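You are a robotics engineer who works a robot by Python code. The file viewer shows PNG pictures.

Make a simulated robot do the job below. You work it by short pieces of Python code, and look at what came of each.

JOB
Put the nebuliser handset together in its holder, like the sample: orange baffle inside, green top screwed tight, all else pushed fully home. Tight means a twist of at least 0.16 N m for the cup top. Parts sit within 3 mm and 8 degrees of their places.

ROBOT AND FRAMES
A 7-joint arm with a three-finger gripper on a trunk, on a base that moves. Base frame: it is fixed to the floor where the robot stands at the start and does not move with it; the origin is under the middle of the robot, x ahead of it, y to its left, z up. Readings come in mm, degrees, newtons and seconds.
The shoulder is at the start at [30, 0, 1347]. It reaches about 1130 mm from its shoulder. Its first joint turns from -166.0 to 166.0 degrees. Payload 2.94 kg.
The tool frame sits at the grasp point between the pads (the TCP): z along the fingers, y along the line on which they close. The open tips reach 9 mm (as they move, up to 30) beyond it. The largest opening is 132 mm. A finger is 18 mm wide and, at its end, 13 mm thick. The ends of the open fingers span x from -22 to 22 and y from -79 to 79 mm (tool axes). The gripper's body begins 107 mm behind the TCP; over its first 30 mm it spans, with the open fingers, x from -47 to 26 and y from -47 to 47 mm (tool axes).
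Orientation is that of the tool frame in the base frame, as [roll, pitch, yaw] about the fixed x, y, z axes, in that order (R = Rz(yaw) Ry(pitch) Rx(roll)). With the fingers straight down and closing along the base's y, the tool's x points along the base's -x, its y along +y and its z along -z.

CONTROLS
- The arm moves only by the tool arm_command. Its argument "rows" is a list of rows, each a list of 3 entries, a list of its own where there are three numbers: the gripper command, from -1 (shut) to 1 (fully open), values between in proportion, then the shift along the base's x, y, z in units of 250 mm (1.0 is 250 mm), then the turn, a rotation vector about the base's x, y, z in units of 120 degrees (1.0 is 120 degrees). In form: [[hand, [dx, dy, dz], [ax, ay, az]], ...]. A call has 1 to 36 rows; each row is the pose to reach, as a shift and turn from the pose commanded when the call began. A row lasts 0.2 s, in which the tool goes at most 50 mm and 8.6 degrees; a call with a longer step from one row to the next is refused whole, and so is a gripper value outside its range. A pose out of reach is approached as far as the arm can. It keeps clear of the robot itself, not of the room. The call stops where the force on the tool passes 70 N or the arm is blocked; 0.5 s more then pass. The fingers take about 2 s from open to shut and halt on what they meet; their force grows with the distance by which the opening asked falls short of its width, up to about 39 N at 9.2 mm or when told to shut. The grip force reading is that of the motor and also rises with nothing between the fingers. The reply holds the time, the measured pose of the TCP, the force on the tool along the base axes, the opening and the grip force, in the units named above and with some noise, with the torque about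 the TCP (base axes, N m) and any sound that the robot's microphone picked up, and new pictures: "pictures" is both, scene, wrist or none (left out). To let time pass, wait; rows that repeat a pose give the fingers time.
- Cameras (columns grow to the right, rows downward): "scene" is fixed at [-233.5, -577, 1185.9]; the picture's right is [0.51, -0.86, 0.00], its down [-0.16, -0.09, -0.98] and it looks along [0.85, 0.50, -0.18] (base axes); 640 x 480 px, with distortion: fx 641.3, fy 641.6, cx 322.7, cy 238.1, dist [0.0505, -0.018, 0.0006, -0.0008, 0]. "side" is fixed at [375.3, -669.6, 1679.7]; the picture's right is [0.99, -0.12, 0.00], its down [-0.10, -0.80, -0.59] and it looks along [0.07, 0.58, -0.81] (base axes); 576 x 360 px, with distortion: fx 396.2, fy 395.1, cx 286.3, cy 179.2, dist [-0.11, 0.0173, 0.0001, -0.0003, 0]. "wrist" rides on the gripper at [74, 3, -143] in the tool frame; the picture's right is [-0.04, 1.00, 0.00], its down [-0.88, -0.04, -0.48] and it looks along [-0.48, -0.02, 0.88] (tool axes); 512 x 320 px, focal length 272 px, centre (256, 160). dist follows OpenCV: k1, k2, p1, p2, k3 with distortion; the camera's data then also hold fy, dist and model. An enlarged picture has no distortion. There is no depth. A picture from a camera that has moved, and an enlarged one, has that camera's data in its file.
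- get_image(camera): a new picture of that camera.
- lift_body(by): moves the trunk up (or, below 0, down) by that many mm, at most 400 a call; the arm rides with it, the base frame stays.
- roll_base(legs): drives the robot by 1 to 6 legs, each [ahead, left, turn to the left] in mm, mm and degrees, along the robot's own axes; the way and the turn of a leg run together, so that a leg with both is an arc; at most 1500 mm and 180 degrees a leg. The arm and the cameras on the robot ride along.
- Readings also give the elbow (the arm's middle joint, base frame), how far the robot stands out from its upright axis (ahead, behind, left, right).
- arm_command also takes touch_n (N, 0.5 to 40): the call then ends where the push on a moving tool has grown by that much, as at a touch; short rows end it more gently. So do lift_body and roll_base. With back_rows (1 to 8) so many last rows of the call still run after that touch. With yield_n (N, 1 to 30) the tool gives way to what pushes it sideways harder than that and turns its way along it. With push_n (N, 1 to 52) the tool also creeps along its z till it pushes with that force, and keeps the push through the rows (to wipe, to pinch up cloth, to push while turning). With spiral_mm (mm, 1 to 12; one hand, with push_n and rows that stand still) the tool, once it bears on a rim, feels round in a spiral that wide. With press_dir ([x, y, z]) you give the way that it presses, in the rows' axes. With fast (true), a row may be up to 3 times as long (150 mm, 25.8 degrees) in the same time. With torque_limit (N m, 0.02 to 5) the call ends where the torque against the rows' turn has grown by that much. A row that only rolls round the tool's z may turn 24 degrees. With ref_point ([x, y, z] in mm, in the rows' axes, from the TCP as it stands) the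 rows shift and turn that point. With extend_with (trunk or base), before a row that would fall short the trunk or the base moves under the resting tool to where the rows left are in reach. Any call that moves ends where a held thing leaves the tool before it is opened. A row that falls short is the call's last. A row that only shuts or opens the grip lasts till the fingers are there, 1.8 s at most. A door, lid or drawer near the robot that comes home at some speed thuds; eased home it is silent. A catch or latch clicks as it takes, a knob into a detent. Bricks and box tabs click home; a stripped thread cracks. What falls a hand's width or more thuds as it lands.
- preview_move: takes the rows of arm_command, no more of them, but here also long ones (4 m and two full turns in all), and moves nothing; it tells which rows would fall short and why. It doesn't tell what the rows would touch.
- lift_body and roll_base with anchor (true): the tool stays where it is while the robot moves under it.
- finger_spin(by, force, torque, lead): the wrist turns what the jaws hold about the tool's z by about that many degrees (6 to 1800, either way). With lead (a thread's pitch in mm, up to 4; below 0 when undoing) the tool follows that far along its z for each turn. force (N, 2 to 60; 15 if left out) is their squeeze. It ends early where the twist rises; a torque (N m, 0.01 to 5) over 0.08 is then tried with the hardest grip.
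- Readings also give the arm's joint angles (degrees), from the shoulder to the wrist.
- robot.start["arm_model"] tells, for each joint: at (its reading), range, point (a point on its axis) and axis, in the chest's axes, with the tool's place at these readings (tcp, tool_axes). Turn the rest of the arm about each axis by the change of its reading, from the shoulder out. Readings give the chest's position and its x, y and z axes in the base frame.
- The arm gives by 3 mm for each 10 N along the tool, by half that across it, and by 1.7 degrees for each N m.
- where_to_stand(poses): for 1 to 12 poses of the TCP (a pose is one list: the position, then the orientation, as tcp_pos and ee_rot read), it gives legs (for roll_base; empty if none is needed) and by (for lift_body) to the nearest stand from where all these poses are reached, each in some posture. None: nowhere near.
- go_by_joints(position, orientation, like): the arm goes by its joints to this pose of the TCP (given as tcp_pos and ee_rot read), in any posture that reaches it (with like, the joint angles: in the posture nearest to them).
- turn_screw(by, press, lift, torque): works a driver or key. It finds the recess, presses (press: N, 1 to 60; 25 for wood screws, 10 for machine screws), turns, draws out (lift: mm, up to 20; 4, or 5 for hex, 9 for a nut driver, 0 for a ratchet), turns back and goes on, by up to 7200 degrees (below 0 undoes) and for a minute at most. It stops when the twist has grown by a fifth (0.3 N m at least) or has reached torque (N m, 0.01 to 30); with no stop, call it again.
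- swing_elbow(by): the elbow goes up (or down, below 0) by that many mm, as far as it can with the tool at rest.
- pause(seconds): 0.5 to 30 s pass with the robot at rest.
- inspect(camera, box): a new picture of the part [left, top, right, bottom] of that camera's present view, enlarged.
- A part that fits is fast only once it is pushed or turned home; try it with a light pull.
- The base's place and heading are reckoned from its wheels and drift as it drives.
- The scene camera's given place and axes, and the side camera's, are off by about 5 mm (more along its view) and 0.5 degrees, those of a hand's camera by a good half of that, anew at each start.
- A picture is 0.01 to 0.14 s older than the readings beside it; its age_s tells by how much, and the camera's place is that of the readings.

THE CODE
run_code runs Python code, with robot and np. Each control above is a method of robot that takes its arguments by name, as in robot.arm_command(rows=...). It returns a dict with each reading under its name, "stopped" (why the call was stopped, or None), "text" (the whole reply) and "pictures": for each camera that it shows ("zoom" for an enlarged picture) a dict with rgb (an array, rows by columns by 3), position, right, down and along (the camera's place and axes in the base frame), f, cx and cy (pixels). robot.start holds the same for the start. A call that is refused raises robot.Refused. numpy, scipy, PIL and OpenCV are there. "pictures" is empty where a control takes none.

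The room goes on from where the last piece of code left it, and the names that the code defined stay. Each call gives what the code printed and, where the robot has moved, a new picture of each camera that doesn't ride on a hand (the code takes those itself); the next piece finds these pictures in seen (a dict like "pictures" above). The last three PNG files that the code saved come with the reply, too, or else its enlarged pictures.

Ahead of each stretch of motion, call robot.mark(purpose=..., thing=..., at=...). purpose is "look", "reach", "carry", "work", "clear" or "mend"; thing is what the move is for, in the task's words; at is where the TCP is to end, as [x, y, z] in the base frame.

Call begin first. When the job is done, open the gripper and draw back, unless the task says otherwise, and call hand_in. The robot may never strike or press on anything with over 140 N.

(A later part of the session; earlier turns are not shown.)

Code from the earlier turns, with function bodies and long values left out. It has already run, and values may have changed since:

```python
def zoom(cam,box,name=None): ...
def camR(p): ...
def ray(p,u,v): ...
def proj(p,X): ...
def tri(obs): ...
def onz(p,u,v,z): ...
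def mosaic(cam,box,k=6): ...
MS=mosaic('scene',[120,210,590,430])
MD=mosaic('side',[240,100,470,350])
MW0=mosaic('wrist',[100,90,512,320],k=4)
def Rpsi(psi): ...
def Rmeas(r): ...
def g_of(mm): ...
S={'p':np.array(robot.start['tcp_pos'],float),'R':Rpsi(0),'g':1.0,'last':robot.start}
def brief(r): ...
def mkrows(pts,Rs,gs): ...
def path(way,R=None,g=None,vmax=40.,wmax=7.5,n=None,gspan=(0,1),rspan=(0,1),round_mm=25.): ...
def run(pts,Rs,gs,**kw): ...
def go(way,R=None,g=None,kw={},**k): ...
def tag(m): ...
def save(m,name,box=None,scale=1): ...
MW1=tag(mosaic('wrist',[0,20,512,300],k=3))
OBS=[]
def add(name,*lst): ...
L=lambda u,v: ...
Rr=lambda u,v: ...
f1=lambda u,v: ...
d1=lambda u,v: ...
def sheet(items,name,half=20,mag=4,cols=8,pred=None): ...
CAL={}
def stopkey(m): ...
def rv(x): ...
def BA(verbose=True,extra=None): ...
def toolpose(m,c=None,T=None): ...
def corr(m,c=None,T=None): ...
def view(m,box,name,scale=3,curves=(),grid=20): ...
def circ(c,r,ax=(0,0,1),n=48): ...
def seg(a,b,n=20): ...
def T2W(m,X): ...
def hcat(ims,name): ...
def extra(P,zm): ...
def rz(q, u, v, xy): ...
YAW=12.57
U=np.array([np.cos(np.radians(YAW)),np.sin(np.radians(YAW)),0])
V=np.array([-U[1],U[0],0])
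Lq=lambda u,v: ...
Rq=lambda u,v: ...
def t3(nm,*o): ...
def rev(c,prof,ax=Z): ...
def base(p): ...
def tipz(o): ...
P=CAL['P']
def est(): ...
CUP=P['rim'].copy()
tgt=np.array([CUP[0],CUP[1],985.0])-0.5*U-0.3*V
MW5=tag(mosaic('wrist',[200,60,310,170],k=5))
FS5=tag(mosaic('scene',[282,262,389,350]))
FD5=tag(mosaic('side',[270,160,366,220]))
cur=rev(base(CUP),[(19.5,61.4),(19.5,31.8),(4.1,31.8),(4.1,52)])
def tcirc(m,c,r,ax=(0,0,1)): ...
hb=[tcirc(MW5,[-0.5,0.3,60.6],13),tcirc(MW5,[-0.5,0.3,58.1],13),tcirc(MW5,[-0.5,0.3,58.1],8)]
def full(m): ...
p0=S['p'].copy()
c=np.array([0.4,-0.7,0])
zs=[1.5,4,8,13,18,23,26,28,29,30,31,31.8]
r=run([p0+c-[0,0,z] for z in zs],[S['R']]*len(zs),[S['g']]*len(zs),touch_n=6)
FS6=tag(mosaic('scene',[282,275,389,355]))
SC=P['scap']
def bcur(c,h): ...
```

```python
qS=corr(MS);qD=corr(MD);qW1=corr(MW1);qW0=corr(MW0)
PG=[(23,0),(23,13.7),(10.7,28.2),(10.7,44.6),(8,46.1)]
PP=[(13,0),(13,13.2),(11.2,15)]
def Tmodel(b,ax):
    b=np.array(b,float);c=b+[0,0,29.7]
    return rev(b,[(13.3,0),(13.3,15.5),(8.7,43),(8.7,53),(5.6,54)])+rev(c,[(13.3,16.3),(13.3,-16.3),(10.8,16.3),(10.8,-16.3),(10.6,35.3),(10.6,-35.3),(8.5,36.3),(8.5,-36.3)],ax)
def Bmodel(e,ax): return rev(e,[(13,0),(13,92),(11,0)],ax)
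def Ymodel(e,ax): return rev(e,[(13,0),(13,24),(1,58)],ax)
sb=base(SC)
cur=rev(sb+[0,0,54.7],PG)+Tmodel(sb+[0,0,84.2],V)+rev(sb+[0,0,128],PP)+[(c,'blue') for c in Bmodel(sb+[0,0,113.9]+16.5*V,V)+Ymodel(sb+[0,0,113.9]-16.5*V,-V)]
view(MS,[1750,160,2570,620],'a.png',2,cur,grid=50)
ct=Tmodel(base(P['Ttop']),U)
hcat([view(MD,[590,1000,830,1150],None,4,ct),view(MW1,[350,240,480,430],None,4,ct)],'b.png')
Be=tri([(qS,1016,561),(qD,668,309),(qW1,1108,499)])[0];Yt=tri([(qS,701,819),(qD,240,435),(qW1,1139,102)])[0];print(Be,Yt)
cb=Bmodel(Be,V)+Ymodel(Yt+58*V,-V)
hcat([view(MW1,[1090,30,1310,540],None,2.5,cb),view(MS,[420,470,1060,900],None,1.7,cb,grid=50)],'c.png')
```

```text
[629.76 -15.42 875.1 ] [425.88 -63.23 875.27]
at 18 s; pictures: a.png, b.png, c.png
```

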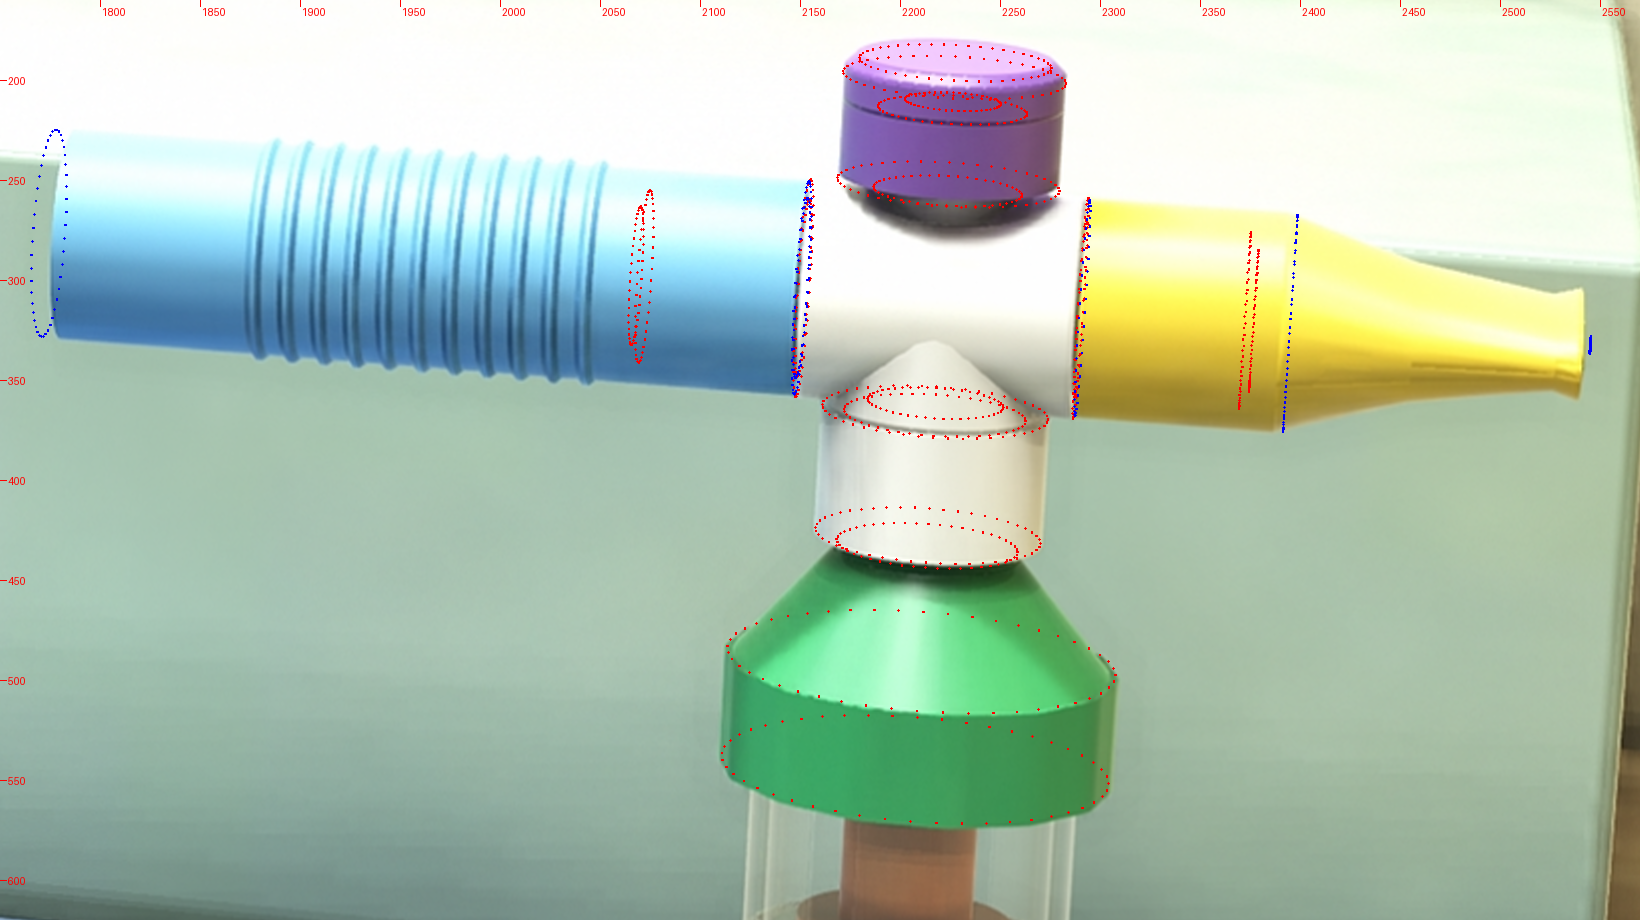

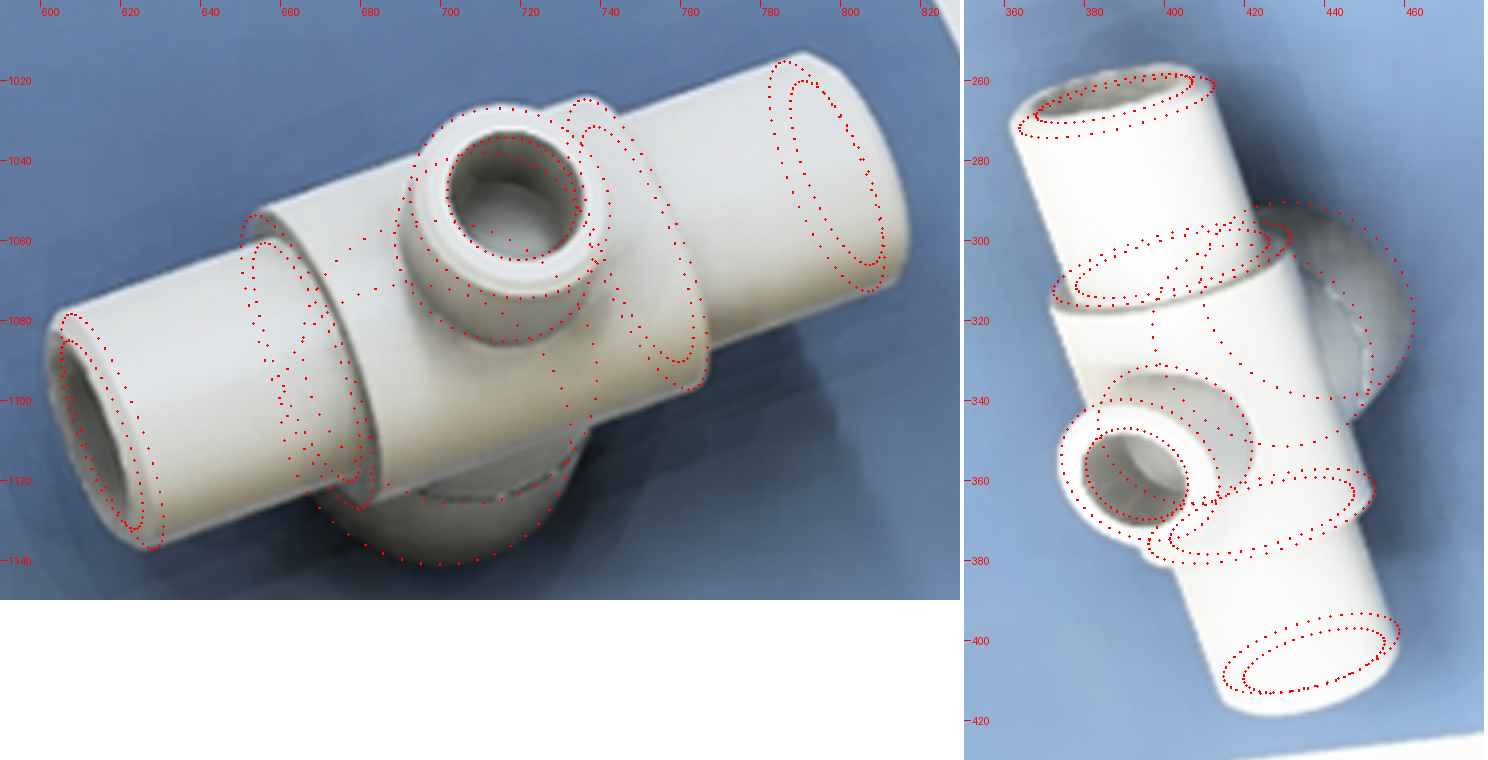

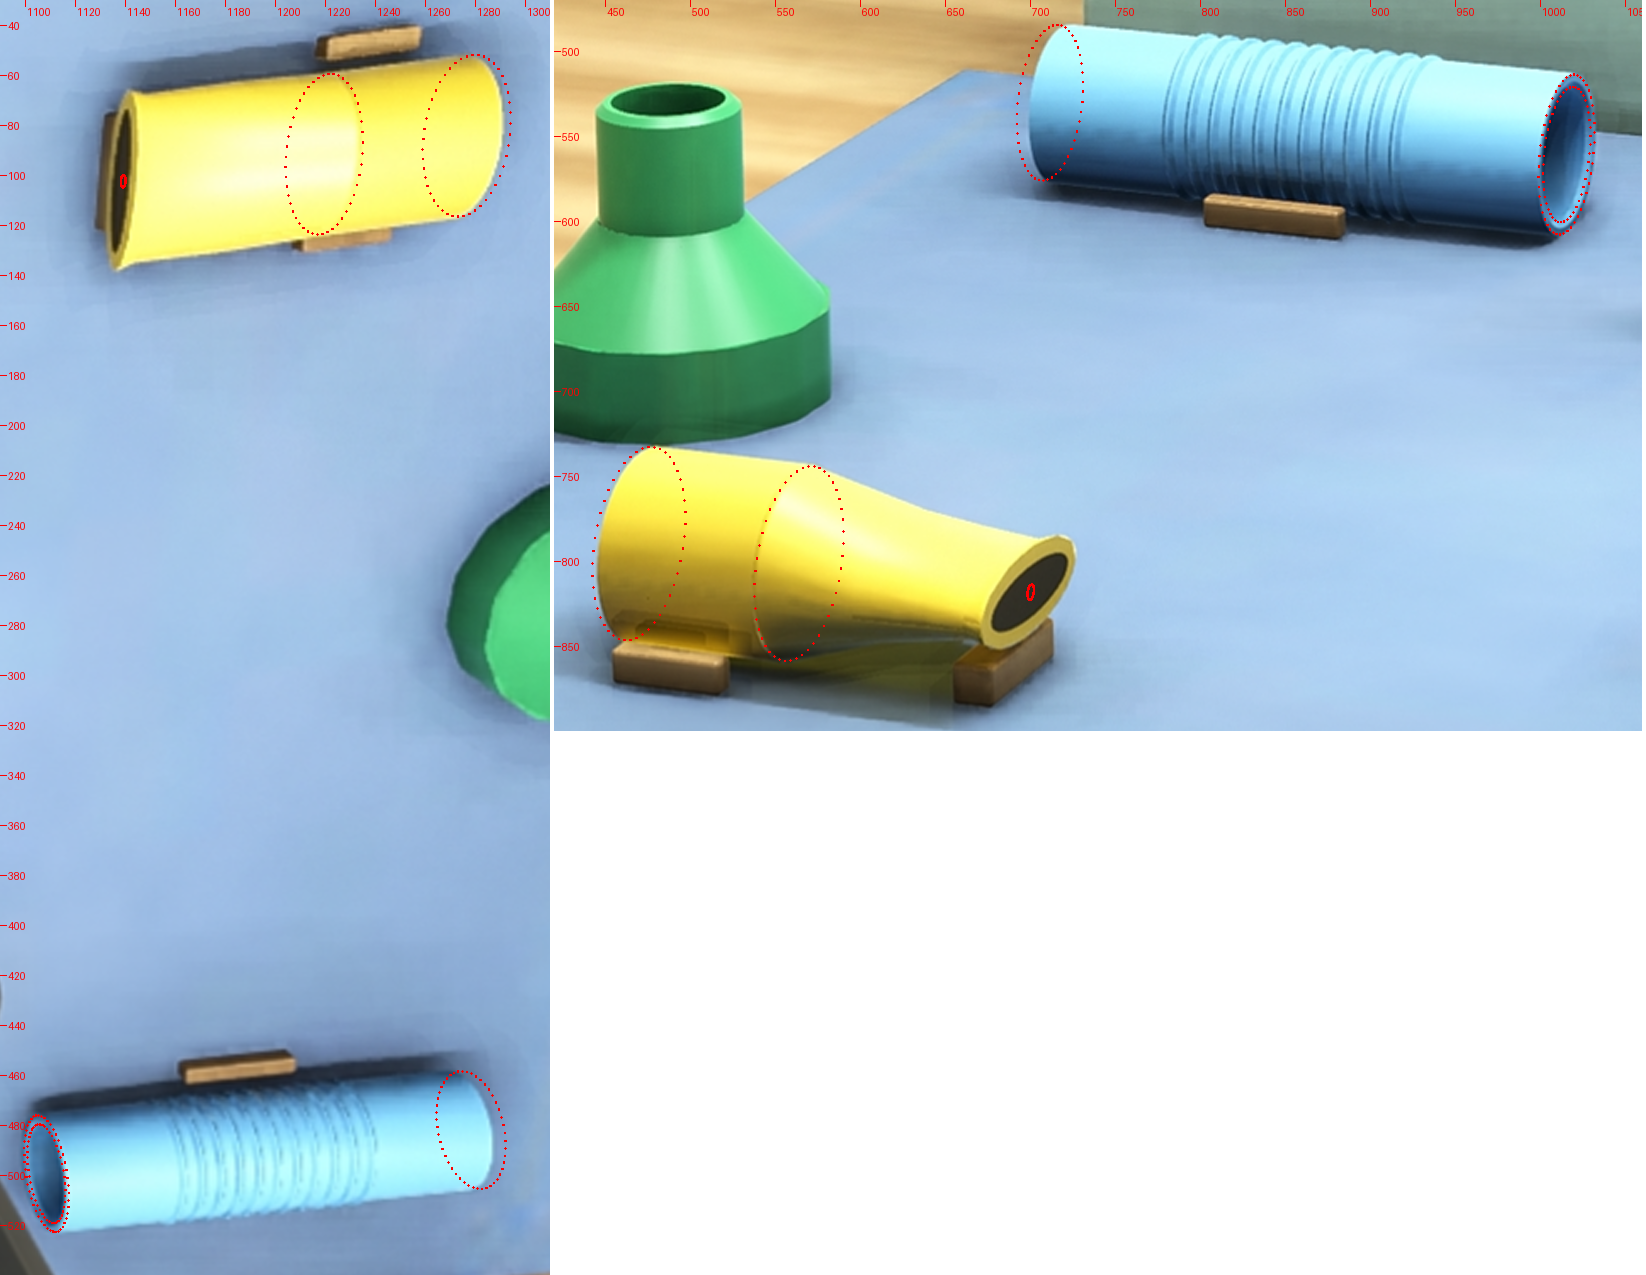

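```python
PG=[(23,0),(23,13.7),(10.7,28.2),(10.7,44.6),(8,46.1)]
robot.mark(purpose='clear',thing='orange baffle',at=[501.3,-172.9,985])
p0=S['p'].copy()
r=run([p0+[0,0,1.2],p0+[0,0,1.8],p0+[0,0,2.2],p0+[0,0,3],p0+[0,0,8]],[S['R']]*5,[g_of(22),g_of(28),g_of(30),g_of(30),g_of(30)])
G=P['green']
robot.mark(purpose='reach',thing='green top',at=[G[0],G[1],895])
r=go([[p0[0],p0[1],1000],[G[0],G[1],1000],[G[0],G[1],945]],Rpsi(135),g_of(64),round_mm=40,n=22,rspan=(0.1,1),gspan=(0.2,0.7),wmax=8.5) if False else None
pts,Rs,gs=path([[p0[0],p0[1],1000],[G[0],G[1],1000],[G[0],G[1],945]],Rpsi(135),g_of(64),round_mm=40,n=20,gspan=(0.25,0.7))
def ramp(n,i0,i1,acc=2.5):
    v=np.zeros(n)
    for i in range(i0,i1): v[i]=min(1,(i-i0+1)/acc,(i1-i)/acc)
    return np.cumsum(v)/v.sum()
def psi_of(R): y=R.apply([0,1,0]);return float(np.degrees(np.arctan2(-y[0],y[1])))
ps=psi_of(S['R']);Rs=[Rpsi(ps+(135-ps)*f) for f in ramp(20,2,20)]
r=run(pts,Rs,gs)
w=est()
MW7=tag(mosaic('wrist',[170,40,340,200],k=3))
cur=rev(base(G),PG)
view(MW7,full(MW7),'a.png',2,cur+[(T2W(MW7,seg([0,0,0],[0,0,80])),'cyan')],grid=100)
print(r['text'])
```

```text
{'time': 21.2, 'tcp_pos': [500.5, -172.9, 961.9], 'ee_rot': [179.8, 0.0, -167.2], 'wrist_force': [0.3, -0.3, 0.2], 'wrist_torque': [0.01, -0.01, -0.04], 'opening': 29.4, 'grasp_force': 0.0, 'stopped': None}
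{'time': 25.6, 'tcp_pos': [492.5, 57.3, 945.1], 'ee_rot': [180.0, -0.1, -44.7], 'wrist_force': [-0.2, 0.0, -0.2], 'wrist_torque': [0.01, -0.04, 0.0], 'opening': 64.1, 'grasp_force': 0.0, 'stopped': None}
est [491.67  57.49 945.69] tilt(x,y) [-0.07 -0.14] psi 135.26
time: 25.6
tcp_pos: [492.5, 57.3, 945.1]
ee_rot: [180.0, -0.1, -44.7]
wrist_force: [-0.2, 0.0, -0.2]
wrist_torque: [0.01, -0.04, 0.0]
opening: 64.1
grasp_force: 0.0
joint angles: [-6.9, 24.3, 41.6, 99.2, -0.1, 14.6, -128.3]
elbow: [338.8, 36.7, 1603.8]
joints allow a turn about the tool's z of: [300.0, -40.0]
trunk travel left (down, up): [-411.0, 129.0]
robot x, y, heading: [2.2, -3.3, 0.1]
stands out: [565.0, 270.0, 271.0, 270.0]
chest position: [6.2, 1.4, 1346.4]
chest axes: [[1.0, 0.0, -0.0047], [0.0, 1.0, -0.0014], [0.0047, 0.0014, 1.0]]
at 26 s; pictures: scene, side, a.png
```

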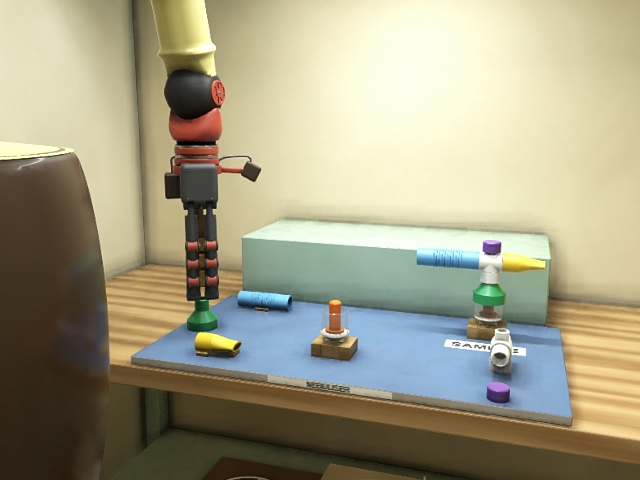

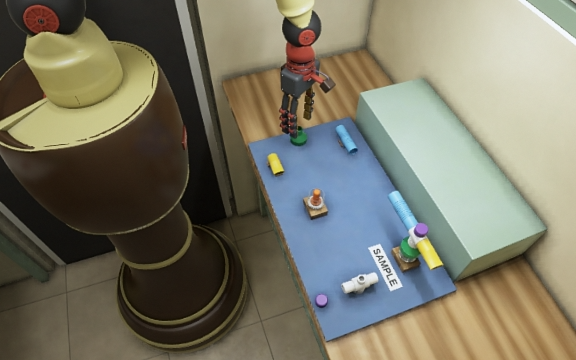

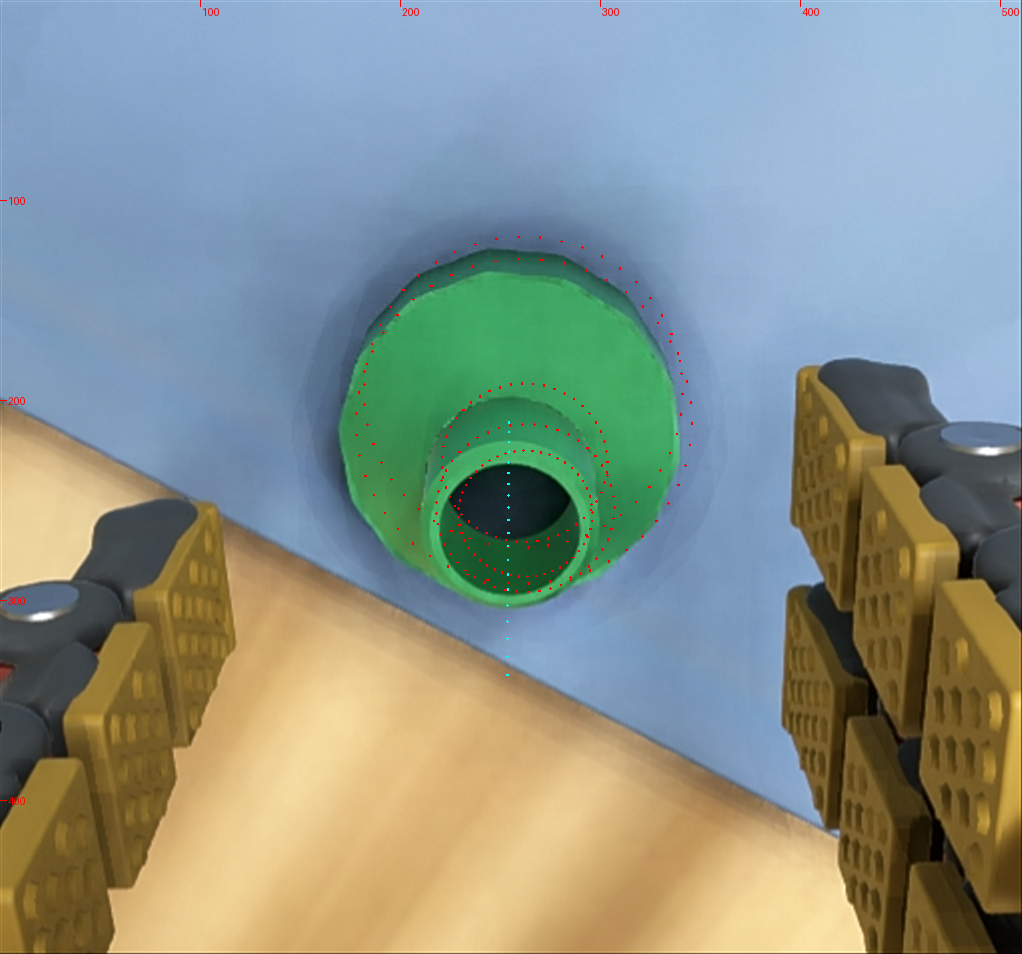

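```python
FS7=tag(mosaic('scene',[150,235,257,340]))
FD7=tag(mosaic('side',[255,90,351,150]))
MW7b=tag(mosaic('wrist',[0,0,512,290],k=2))
fing=[T2W(FS7,[[x,y,z]]) for x in(-13,13) for y in(46,) for z in(-25,0.8)]+[(T2W(FS7,seg([22,32,29],[-22,32,29])),'cyan'),(T2W(FS7,seg([0,0,0],[0,0,80])),'cyan')]
hcat([view(FS7,[150,0,480,620],None,1.6,cur+fing,grid=50),view(FD7,[100,0,420,350],None,2.8,cur+fing,grid=50)],'a.png')
view(MW7b,full(MW7b),'b.png',1.5,cur+[[P[k]] for k in P if not k.startswith('t:')]+Bmodel(Be,V)+[seg(P['matFL'],P['matBL'],100)],grid=100)
```

```text
at 26 s; pictures: a.png, b.png
```

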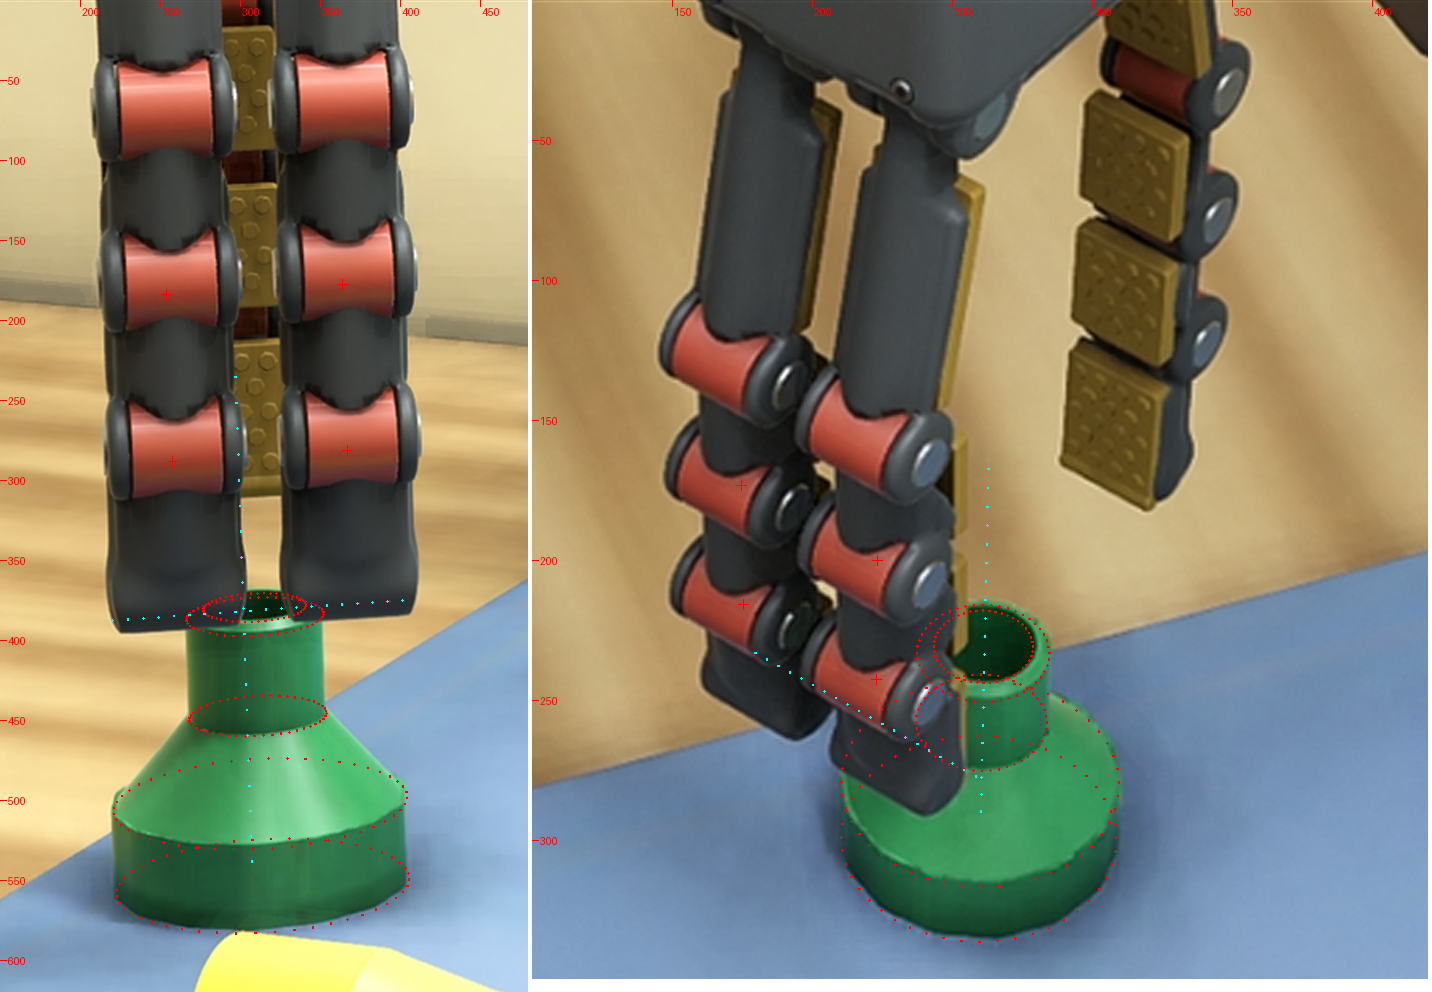

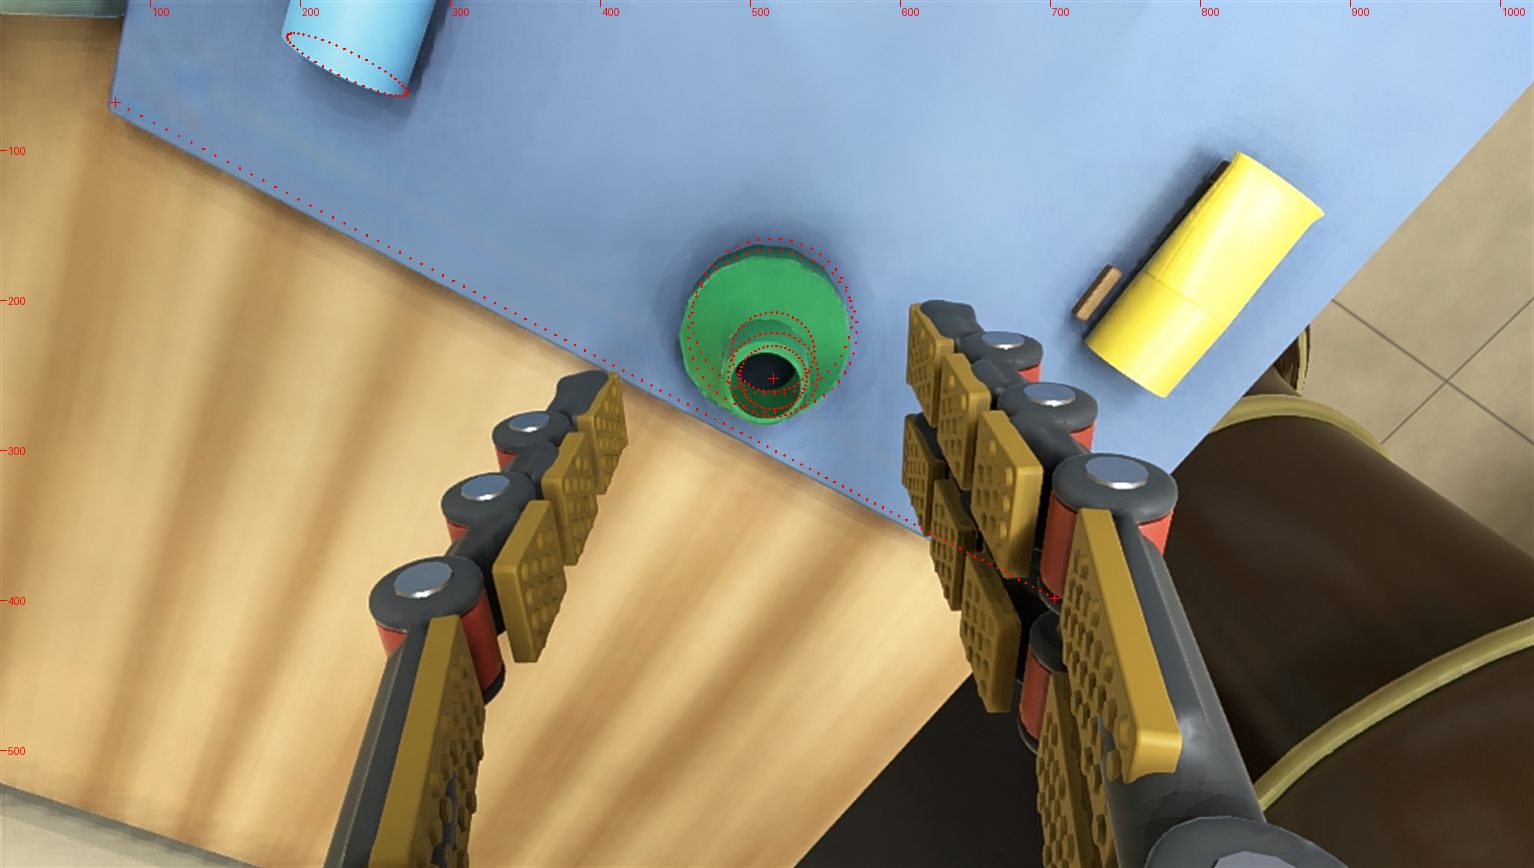

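```python
fd=lambda u,v:(FD7,100+(u-532)/2.8,v/2.8);mw=lambda u,v:(MW7b,u/1.5,v/1.5);fs=lambda u,v:(FS7,150+u/1.6,v/1.6)
n0=len(OBS)
add('t:J1@64',fd(931,465),mw(1116,470),fs(412,103))
add('t:J2@64',fd(930,581),mw(1050,393),fs(416,268))
add('t:J3@64',fd(930,704),mw(1003,339),fs(420,437))
add('t:K1@64',fd(1227,89),mw(424,578))
add('t:K2@64',fd(1216,214),mw(485,487))
add('t:K3@64',fd(1206,343),mw(529,421))
add('green',(MW7,510/2,530/2))
add('matBL',mw(108,109))
sheet(OBS[n0:],'a.png')
import inspect as _i
BA(extra=extra)
for k,(t,R) in CAL['T'].items(): print(np.array(k),t-np.array(k))
```

```text
rms 0.6626369404955174 zmat 861.5138571056523 0.6564212048691505
   matBL side [ 0.54 -3.06] [ 0.28 -1.58]
   hFR side [-0.21  1.95] [-0.08  0.8 ]
   scap wrist [-0.86  2.17] [-0.47  1.19]
   t:J3@43 side [0.53 1.63] [0.17 0.52]
   t:K2@43 side [ 0.19 -2.05] [ 0.05 -0.6 ]
   t:K3@43 side [-0.18 -1.78] [-0.05 -0.54]
   matBL wrist [-2.45  0.24] [-0.76  0.08]
scene [ 3.31  0.38  1.19 -0.53  0.3  -0.28 -0.2 ] [1.97 1.21 1.01 0.04 0.07 0.07 0.23]
side [ 2.1  -0.04 -0.94  0.24  0.41  0.03 -0.23] [1.07 1.72 2.09 0.06 0.08 0.07 0.28]
wrist [-1.49  0.17 -0.99 -0.12  0.06 -0.23 -0.33] [0.29 0.19 0.58 0.06 0.07 0.08 0.15]
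N [ 0.03 -0.12 -0.58 -0.    0.02  0.05]
Ttop [ 560.37 -382.23  915.52] [0.6  0.49 0.67]
baffle [599.98 -71.14 904.06] [0.65 0.58 0.72]
baffle2 [661.27 -38.62 903.84] [0.51 0.44 0.73]
cap [ 476.72 -402.33  876.42] [0.61 0.48 0.71]
green [492.11  55.88 907.78] [0.37 0.4  0.65]
hBR [ 527.93 -193.24  880.43] [0.51 0.41 0.69]
hFL [ 474.83 -149.37  880.43] [0.46 0.38 0.69]
hFR [ 486.41 -202.54  880.53] [0.49 0.39 0.69]
hFRb [ 487.15 -201.98  861.83] [0.48 0.39 0.68]
labBL [ 634.38 -284.89  861.78] [0.65 0.52 0.69]
labBR [ 658.31 -392.11  861.88] [0.73 0.57 0.69]
labFL [ 605.42 -291.4   861.86] [0.63 0.49 0.69]
labFR [ 629.23 -398.46  861.77] [0.7  0.56 0.69]
matBL [653.79 128.71 861.67] [0.53 0.58 0.7 ]
matBR [ 774.76 -416.57  861.56] [0.89 0.69 0.71]
matFL [352.92  60.86 861.35] [0.61 0.71 0.67]
matFR [ 474.69 -483.66  861.08] [0.67 0.58 0.7 ]
rim [ 501.64 -171.26  923.05] [0.54 0.44 0.66]
scap [ 679.28 -331.21 1004.71] [0.68 0.55 0.68]
t:J1@43 [ 23.    35.96 -51.6 ] [0.23 0.16 0.51]
t:J1@64 [ 23.23  46.06 -52.43] [0.24 0.25 0.58]
t:J2@132 [ 22.87  79.71 -46.39] [0.29 0.37 0.53]
t:J2@43 [ 23.1   35.36 -25.68] [0.23 0.15 0.51]
t:J2@64 [ 23.2   45.47 -26.94] [0.24 0.25 0.6 ]
t:J3@132 [ 22.69  79.02 -20.1 ] [0.27 0.32 0.48]
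t:J3@43 [23.19 34.69  0.14] [0.22 0.15 0.48]
t:J3@64 [23.1  45.03 -0.38] [0.24 0.26 0.61]
t:K1@43 [ 10.24 -35.82 -51.57] [0.23 0.16 0.5 ]
t:K1@64 [ 10.19 -46.04 -52.41] [0.35 0.31 0.66]
t:K2@43 [ 10.19 -35.14 -25.48] [0.23 0.16 0.51]
t:K2@64 [ 10.22 -45.44 -26.92] [0.34 0.3  0.68]
t:K3@43 [ 10.24 -34.47   0.47] [0.24 0.16 0.51]
t:K3@64 [ 10.15 -44.96  -0.24] [0.34 0.3  0.7 ]
[ 468.8 -223.8 1106.4] [-0.44  0.03  0.43]
[ 282.4 -443.4 1210.2] [-0.38  0.33 -0.56]
[599.1 -70.2 949.8] [-0.06  0.22  0.39]
[492.5  57.3 945.1] [-0.56 -0.51  0.21]
at 26 s; pictures: a.png
```

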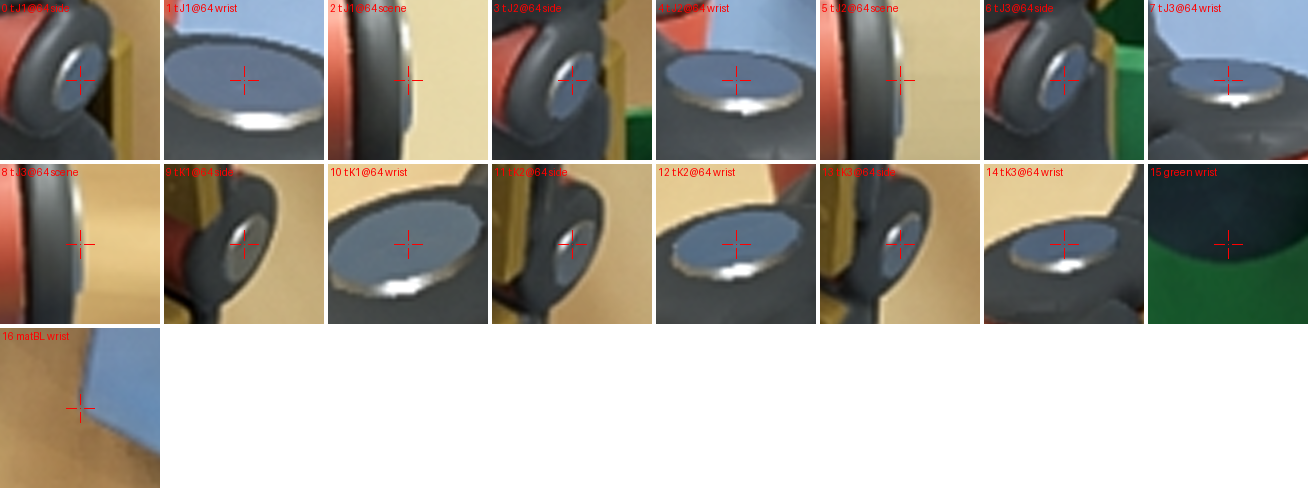

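```python
P=CAL['P'];ZM=CAL['zm'];G=P['green'];CUP=P['rim'].copy()
S['p'],S['R']=toolpose(MW7)
tgt=np.array([G[0],G[1],ZM+33.5])
pts,Rs,gs=path([[tgt[0],tgt[1],930],tgt],Rpsi(135),g_of(60),n=6,round_mm=8)
pts+=[tgt]*3;Rs+=[Rs[-1]]*3;gs+=[g_of(52),g_of(41),g_of(41)]
r=run(pts,Rs,gs)
w=est()
MW8=tag(mosaic('wrist',[190,70,320,200],k=4))
def tool_rev(m,c,prof): return [(T2W(m,circ([c[0],c[1],c[2]-h],r)),'cyan') for r,h in prof]
view(MW8,full(MW8),'a.png',2,tool_rev(MW8,[0,0,S['p'][2]-ZM],PG),grid=100)
```

```text
{'time': 28.5, 'tcp_pos': [491.3, 54.4, 894.5], 'ee_rot': [179.7, 0.0, -45.2], 'wrist_force': [-0.8, 1.8, 3.5], 'wrist_torque': [0.06, -0.01, 0.04], 'opening': 46.4, 'grasp_force': 17.0, 'stopped': None}
est [490.49  54.66 894.32] tilt(x,y) [-0.14  0.18] psi 134.81
at 29 s; pictures: scene, side, a.png
```

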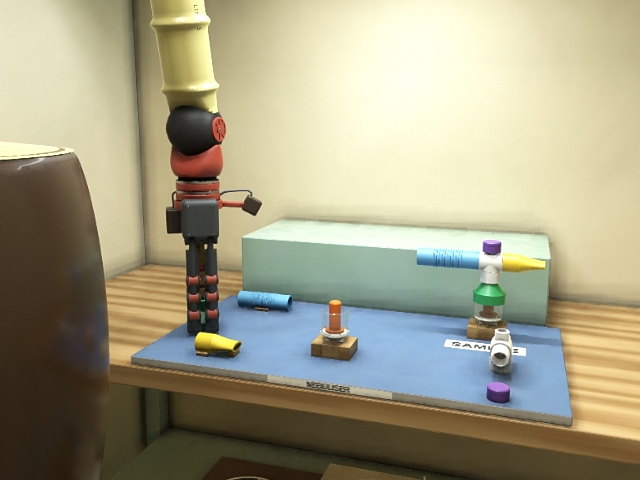

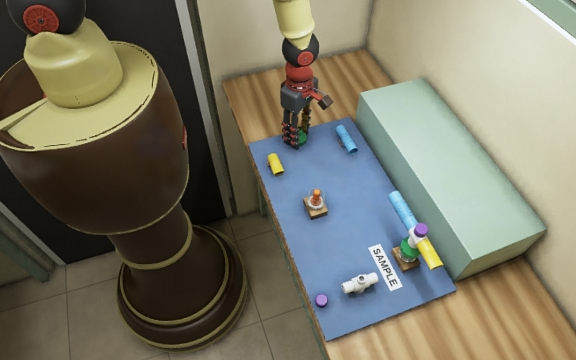

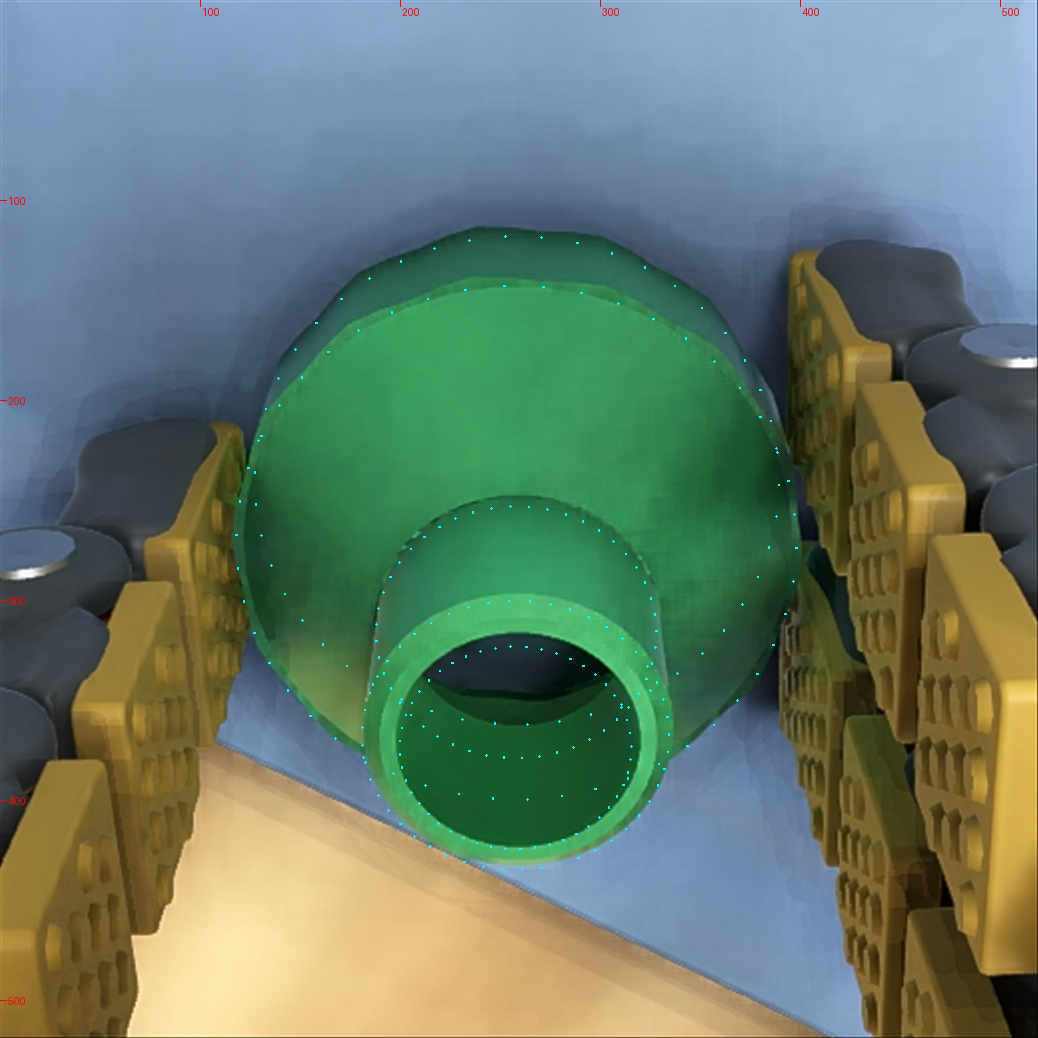

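```python
p0=S['p'].copy()
off=Rpsi(135).apply([0.5,0.1,0])
tgt=np.array([CUP[0],CUP[1],961.0])-off+[0,1.8,0]
robot.mark(purpose='carry',thing='green top',at=[CUP[0],CUP[1],952])
r=go([[p0[0],p0[1]-3,990],[tgt[0],tgt[1],992],tgt],Rpsi(135),round_mm=45,n=15)
w=est()
MW9=tag(mosaic('wrist',[170,40,340,200],k=3))
FS9=tag(mosaic('scene',[282,275,389,360]))
FD9=tag(mosaic('side',[270,165,366,225]))
cupc=rev(base(CUP),[(19.5,61.4),(19.5,31.8)])+[[P[k]] for k in('hFL','hFR','hBR')]
hb=tool_rev(MW9,[0.5,0.1,32.8],PG)
hcat([view(MW9,full(MW9),None,1.8,cupc+hb,grid=100),view(FS9,[150,0,490,500],None,1.8,cupc+hb,grid=50)],'a.png')
view(FD9,[130,0,420,350],'b.png',3,cupc+hb,grid=50)
print(r['text'])
```

```text
{'time': 31.8, 'tcp_pos': [501.2, -169.8, 959.4], 'ee_rot': [-179.9, 0.5, -45.3], 'wrist_force': [0.5, 0.3, -1.0], 'wrist_torque': [-0.03, 0.05, 0.02], 'opening': 46.4, 'grasp_force': 17.5, 'stopped': None}
est [ 501.05 -169.44  959.94] tilt(x,y) [0.48 0.24] psi 134.74
time: 31.8
tcp_pos: [501.2, -169.8, 959.4]
ee_rot: [-179.9, 0.5, -45.3]
wrist_force: [0.5, 0.3, -1.0]
wrist_torque: [-0.03, 0.05, 0.02]
opening: 46.4
grasp_force: 17.5
joint angles: [20.1, 25.7, 39.2, 95.1, 1.1, 20.0, -155.8]
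elbow: [328.5, -110.1, 1606.6]
joints allow a turn about the tool's z of: [320.0, -10.0]
trunk travel left (down, up): [-411.0, 129.0]
robot x, y, heading: [2.2, -3.3, 0.1]
stands out: [575.0, 270.0, 270.0, 270.0]
chest position: [7.6, -1.0, 1345.8]
chest axes: [[1.0, -0.0001, -0.0048], [0.0001, 1.0, 0.0005], [0.0048, -0.0005, 1.0]]
at 32 s; pictures: scene, side, a.png, b.png
```

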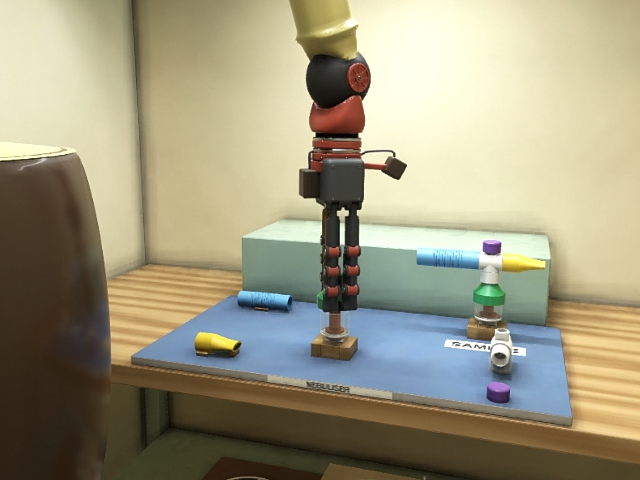

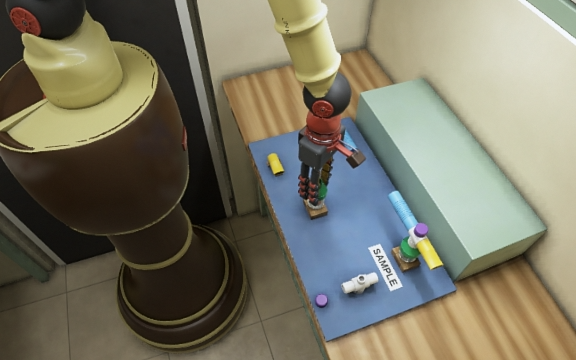

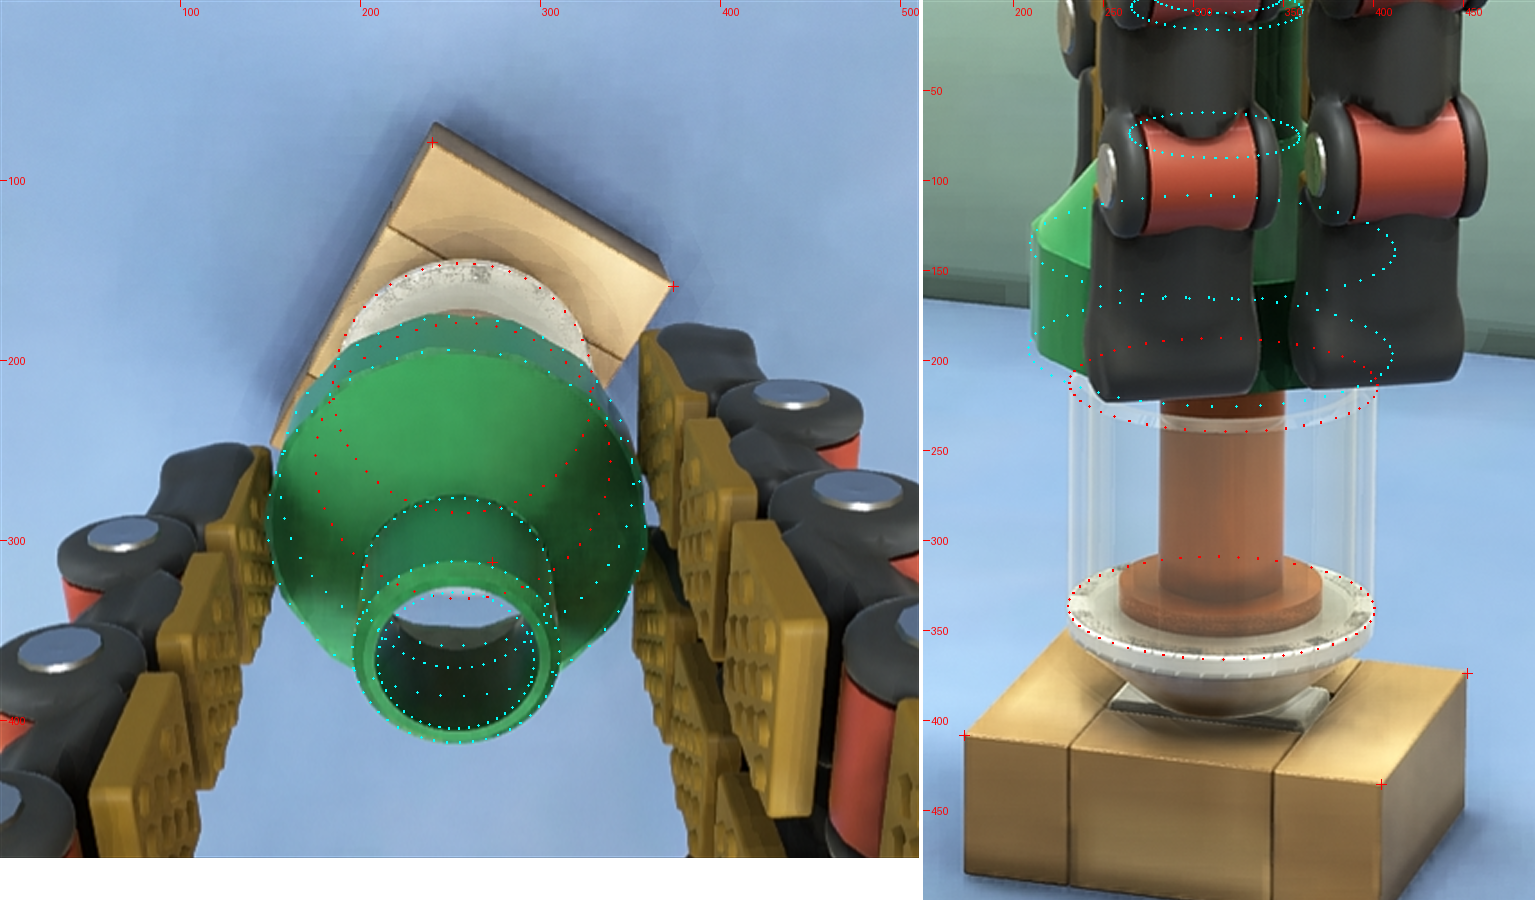

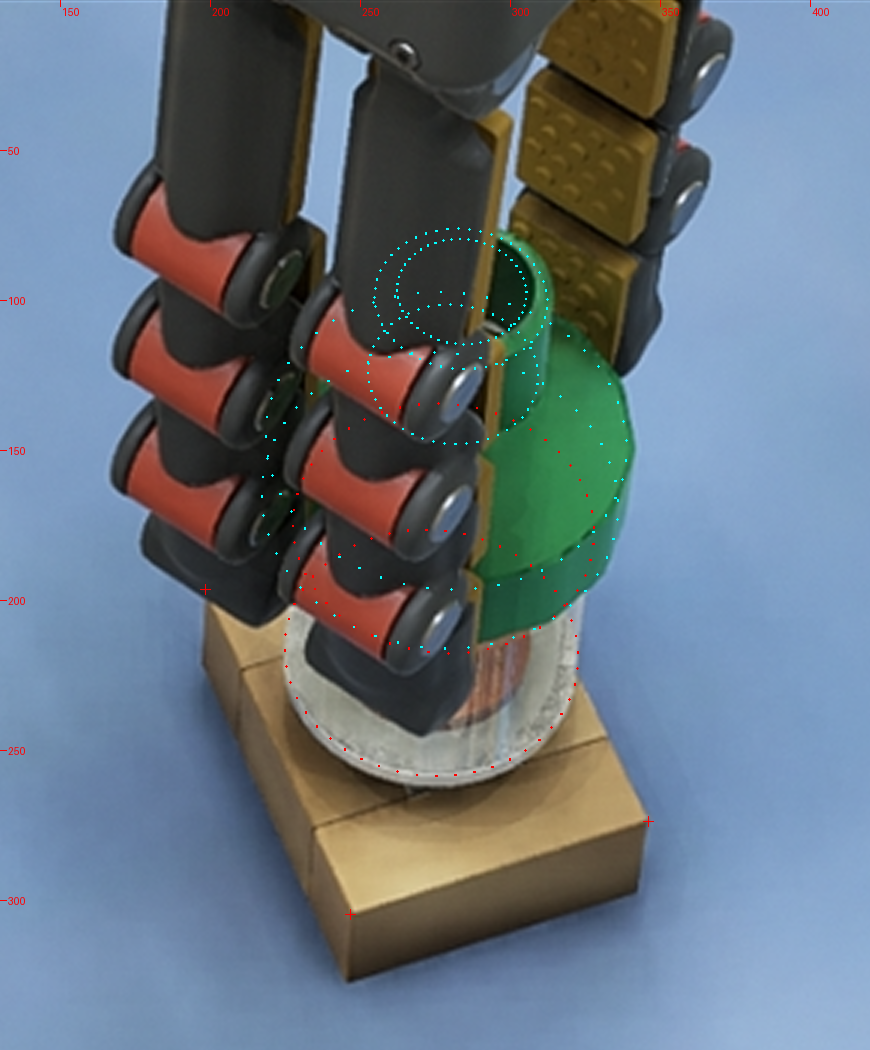

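```python
gc=T2W(MW9,[0.5,0.1,32]);print(gc,CUP)
tgt=np.array([CUP[0],CUP[1],0])-Rpsi(135).apply([0.5,0.1,0])
z0=S['p'][2]
zs=[0.5,1.5,3,4.5,6,7.5,9,10.5,12]
robot.mark(purpose='carry',thing='green top',at=[tgt[0],tgt[1],952])
r=run([[tgt[0],tgt[1],z0-z] for z in zs],[Rpsi(135)]*len(zs),[S['g']]*len(zs),touch_n=4)
print(r['text'])
w=est()
FS10=tag(mosaic('scene',[282,275,389,355]))
FD10=tag(mosaic('side',[270,165,366,225]))
hb=tool_rev(FS10,[0.5,0.1,32],PG[:2])
hcat([view(FS10,[150,0,490,450],None,2,cupc+hb,grid=50),view(FD10,[130,50,420,350],None,3,cupc+hb,grid=50)],'a.png')
```

```text
[ 501.2  -169.59  927.94] [ 501.64 -171.26  923.05]
{'time': 34.2, 'tcp_pos': [504.4, -171.8, 951.8], 'ee_rot': [-180.0, -0.3, -44.9], 'wrist_force': [0.3, 0.2, -0.3], 'wrist_torque': [0.02, -0.03, -0.01], 'opening': 46.1, 'grasp_force': 16.8, 'stopped': "stopped in row 9: the force on the tool changed by as much as was asked; the commanded pose now lies on the row's line, as far along as the tool got"}
time: 34.2
tcp_pos: [504.4, -171.8, 951.8]
ee_rot: [-180.0, -0.3, -44.9]
wrist_force: [0.3, 0.2, -0.3]
wrist_torque: [0.02, -0.03, -0.01]
opening: 46.1
grasp_force: 16.8
joint angles: [20.0, 26.6, 39.6, 94.6, -0.2, 18.6, -154.9]
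elbow: [331.9, -110.0, 1598.3]
joints allow a turn about the tool's z of: [320.0, -10.0]
trunk travel left (down, up): [-411.0, 129.0]
robot x, y, heading: [2.2, -3.3, 0.1]
stands out: [576.0, 270.0, 270.0, 270.0]
chest position: [7.6, -1.1, 1345.8]
chest axes: [[1.0, 0.0, -0.0048], [0.0, 1.0, 0.0006], [0.0048, -0.0006, 1.0]]
stopped in row 9: the force on the tool changed by as much as was asked; the commanded pose now lies on the row's line, as far along as the tool got
est [ 503.06 -172.2   951.36] tilt(x,y) [-0.19 -0.24] psi 135.13
at 34 s; pictures: scene, side, a.png
```

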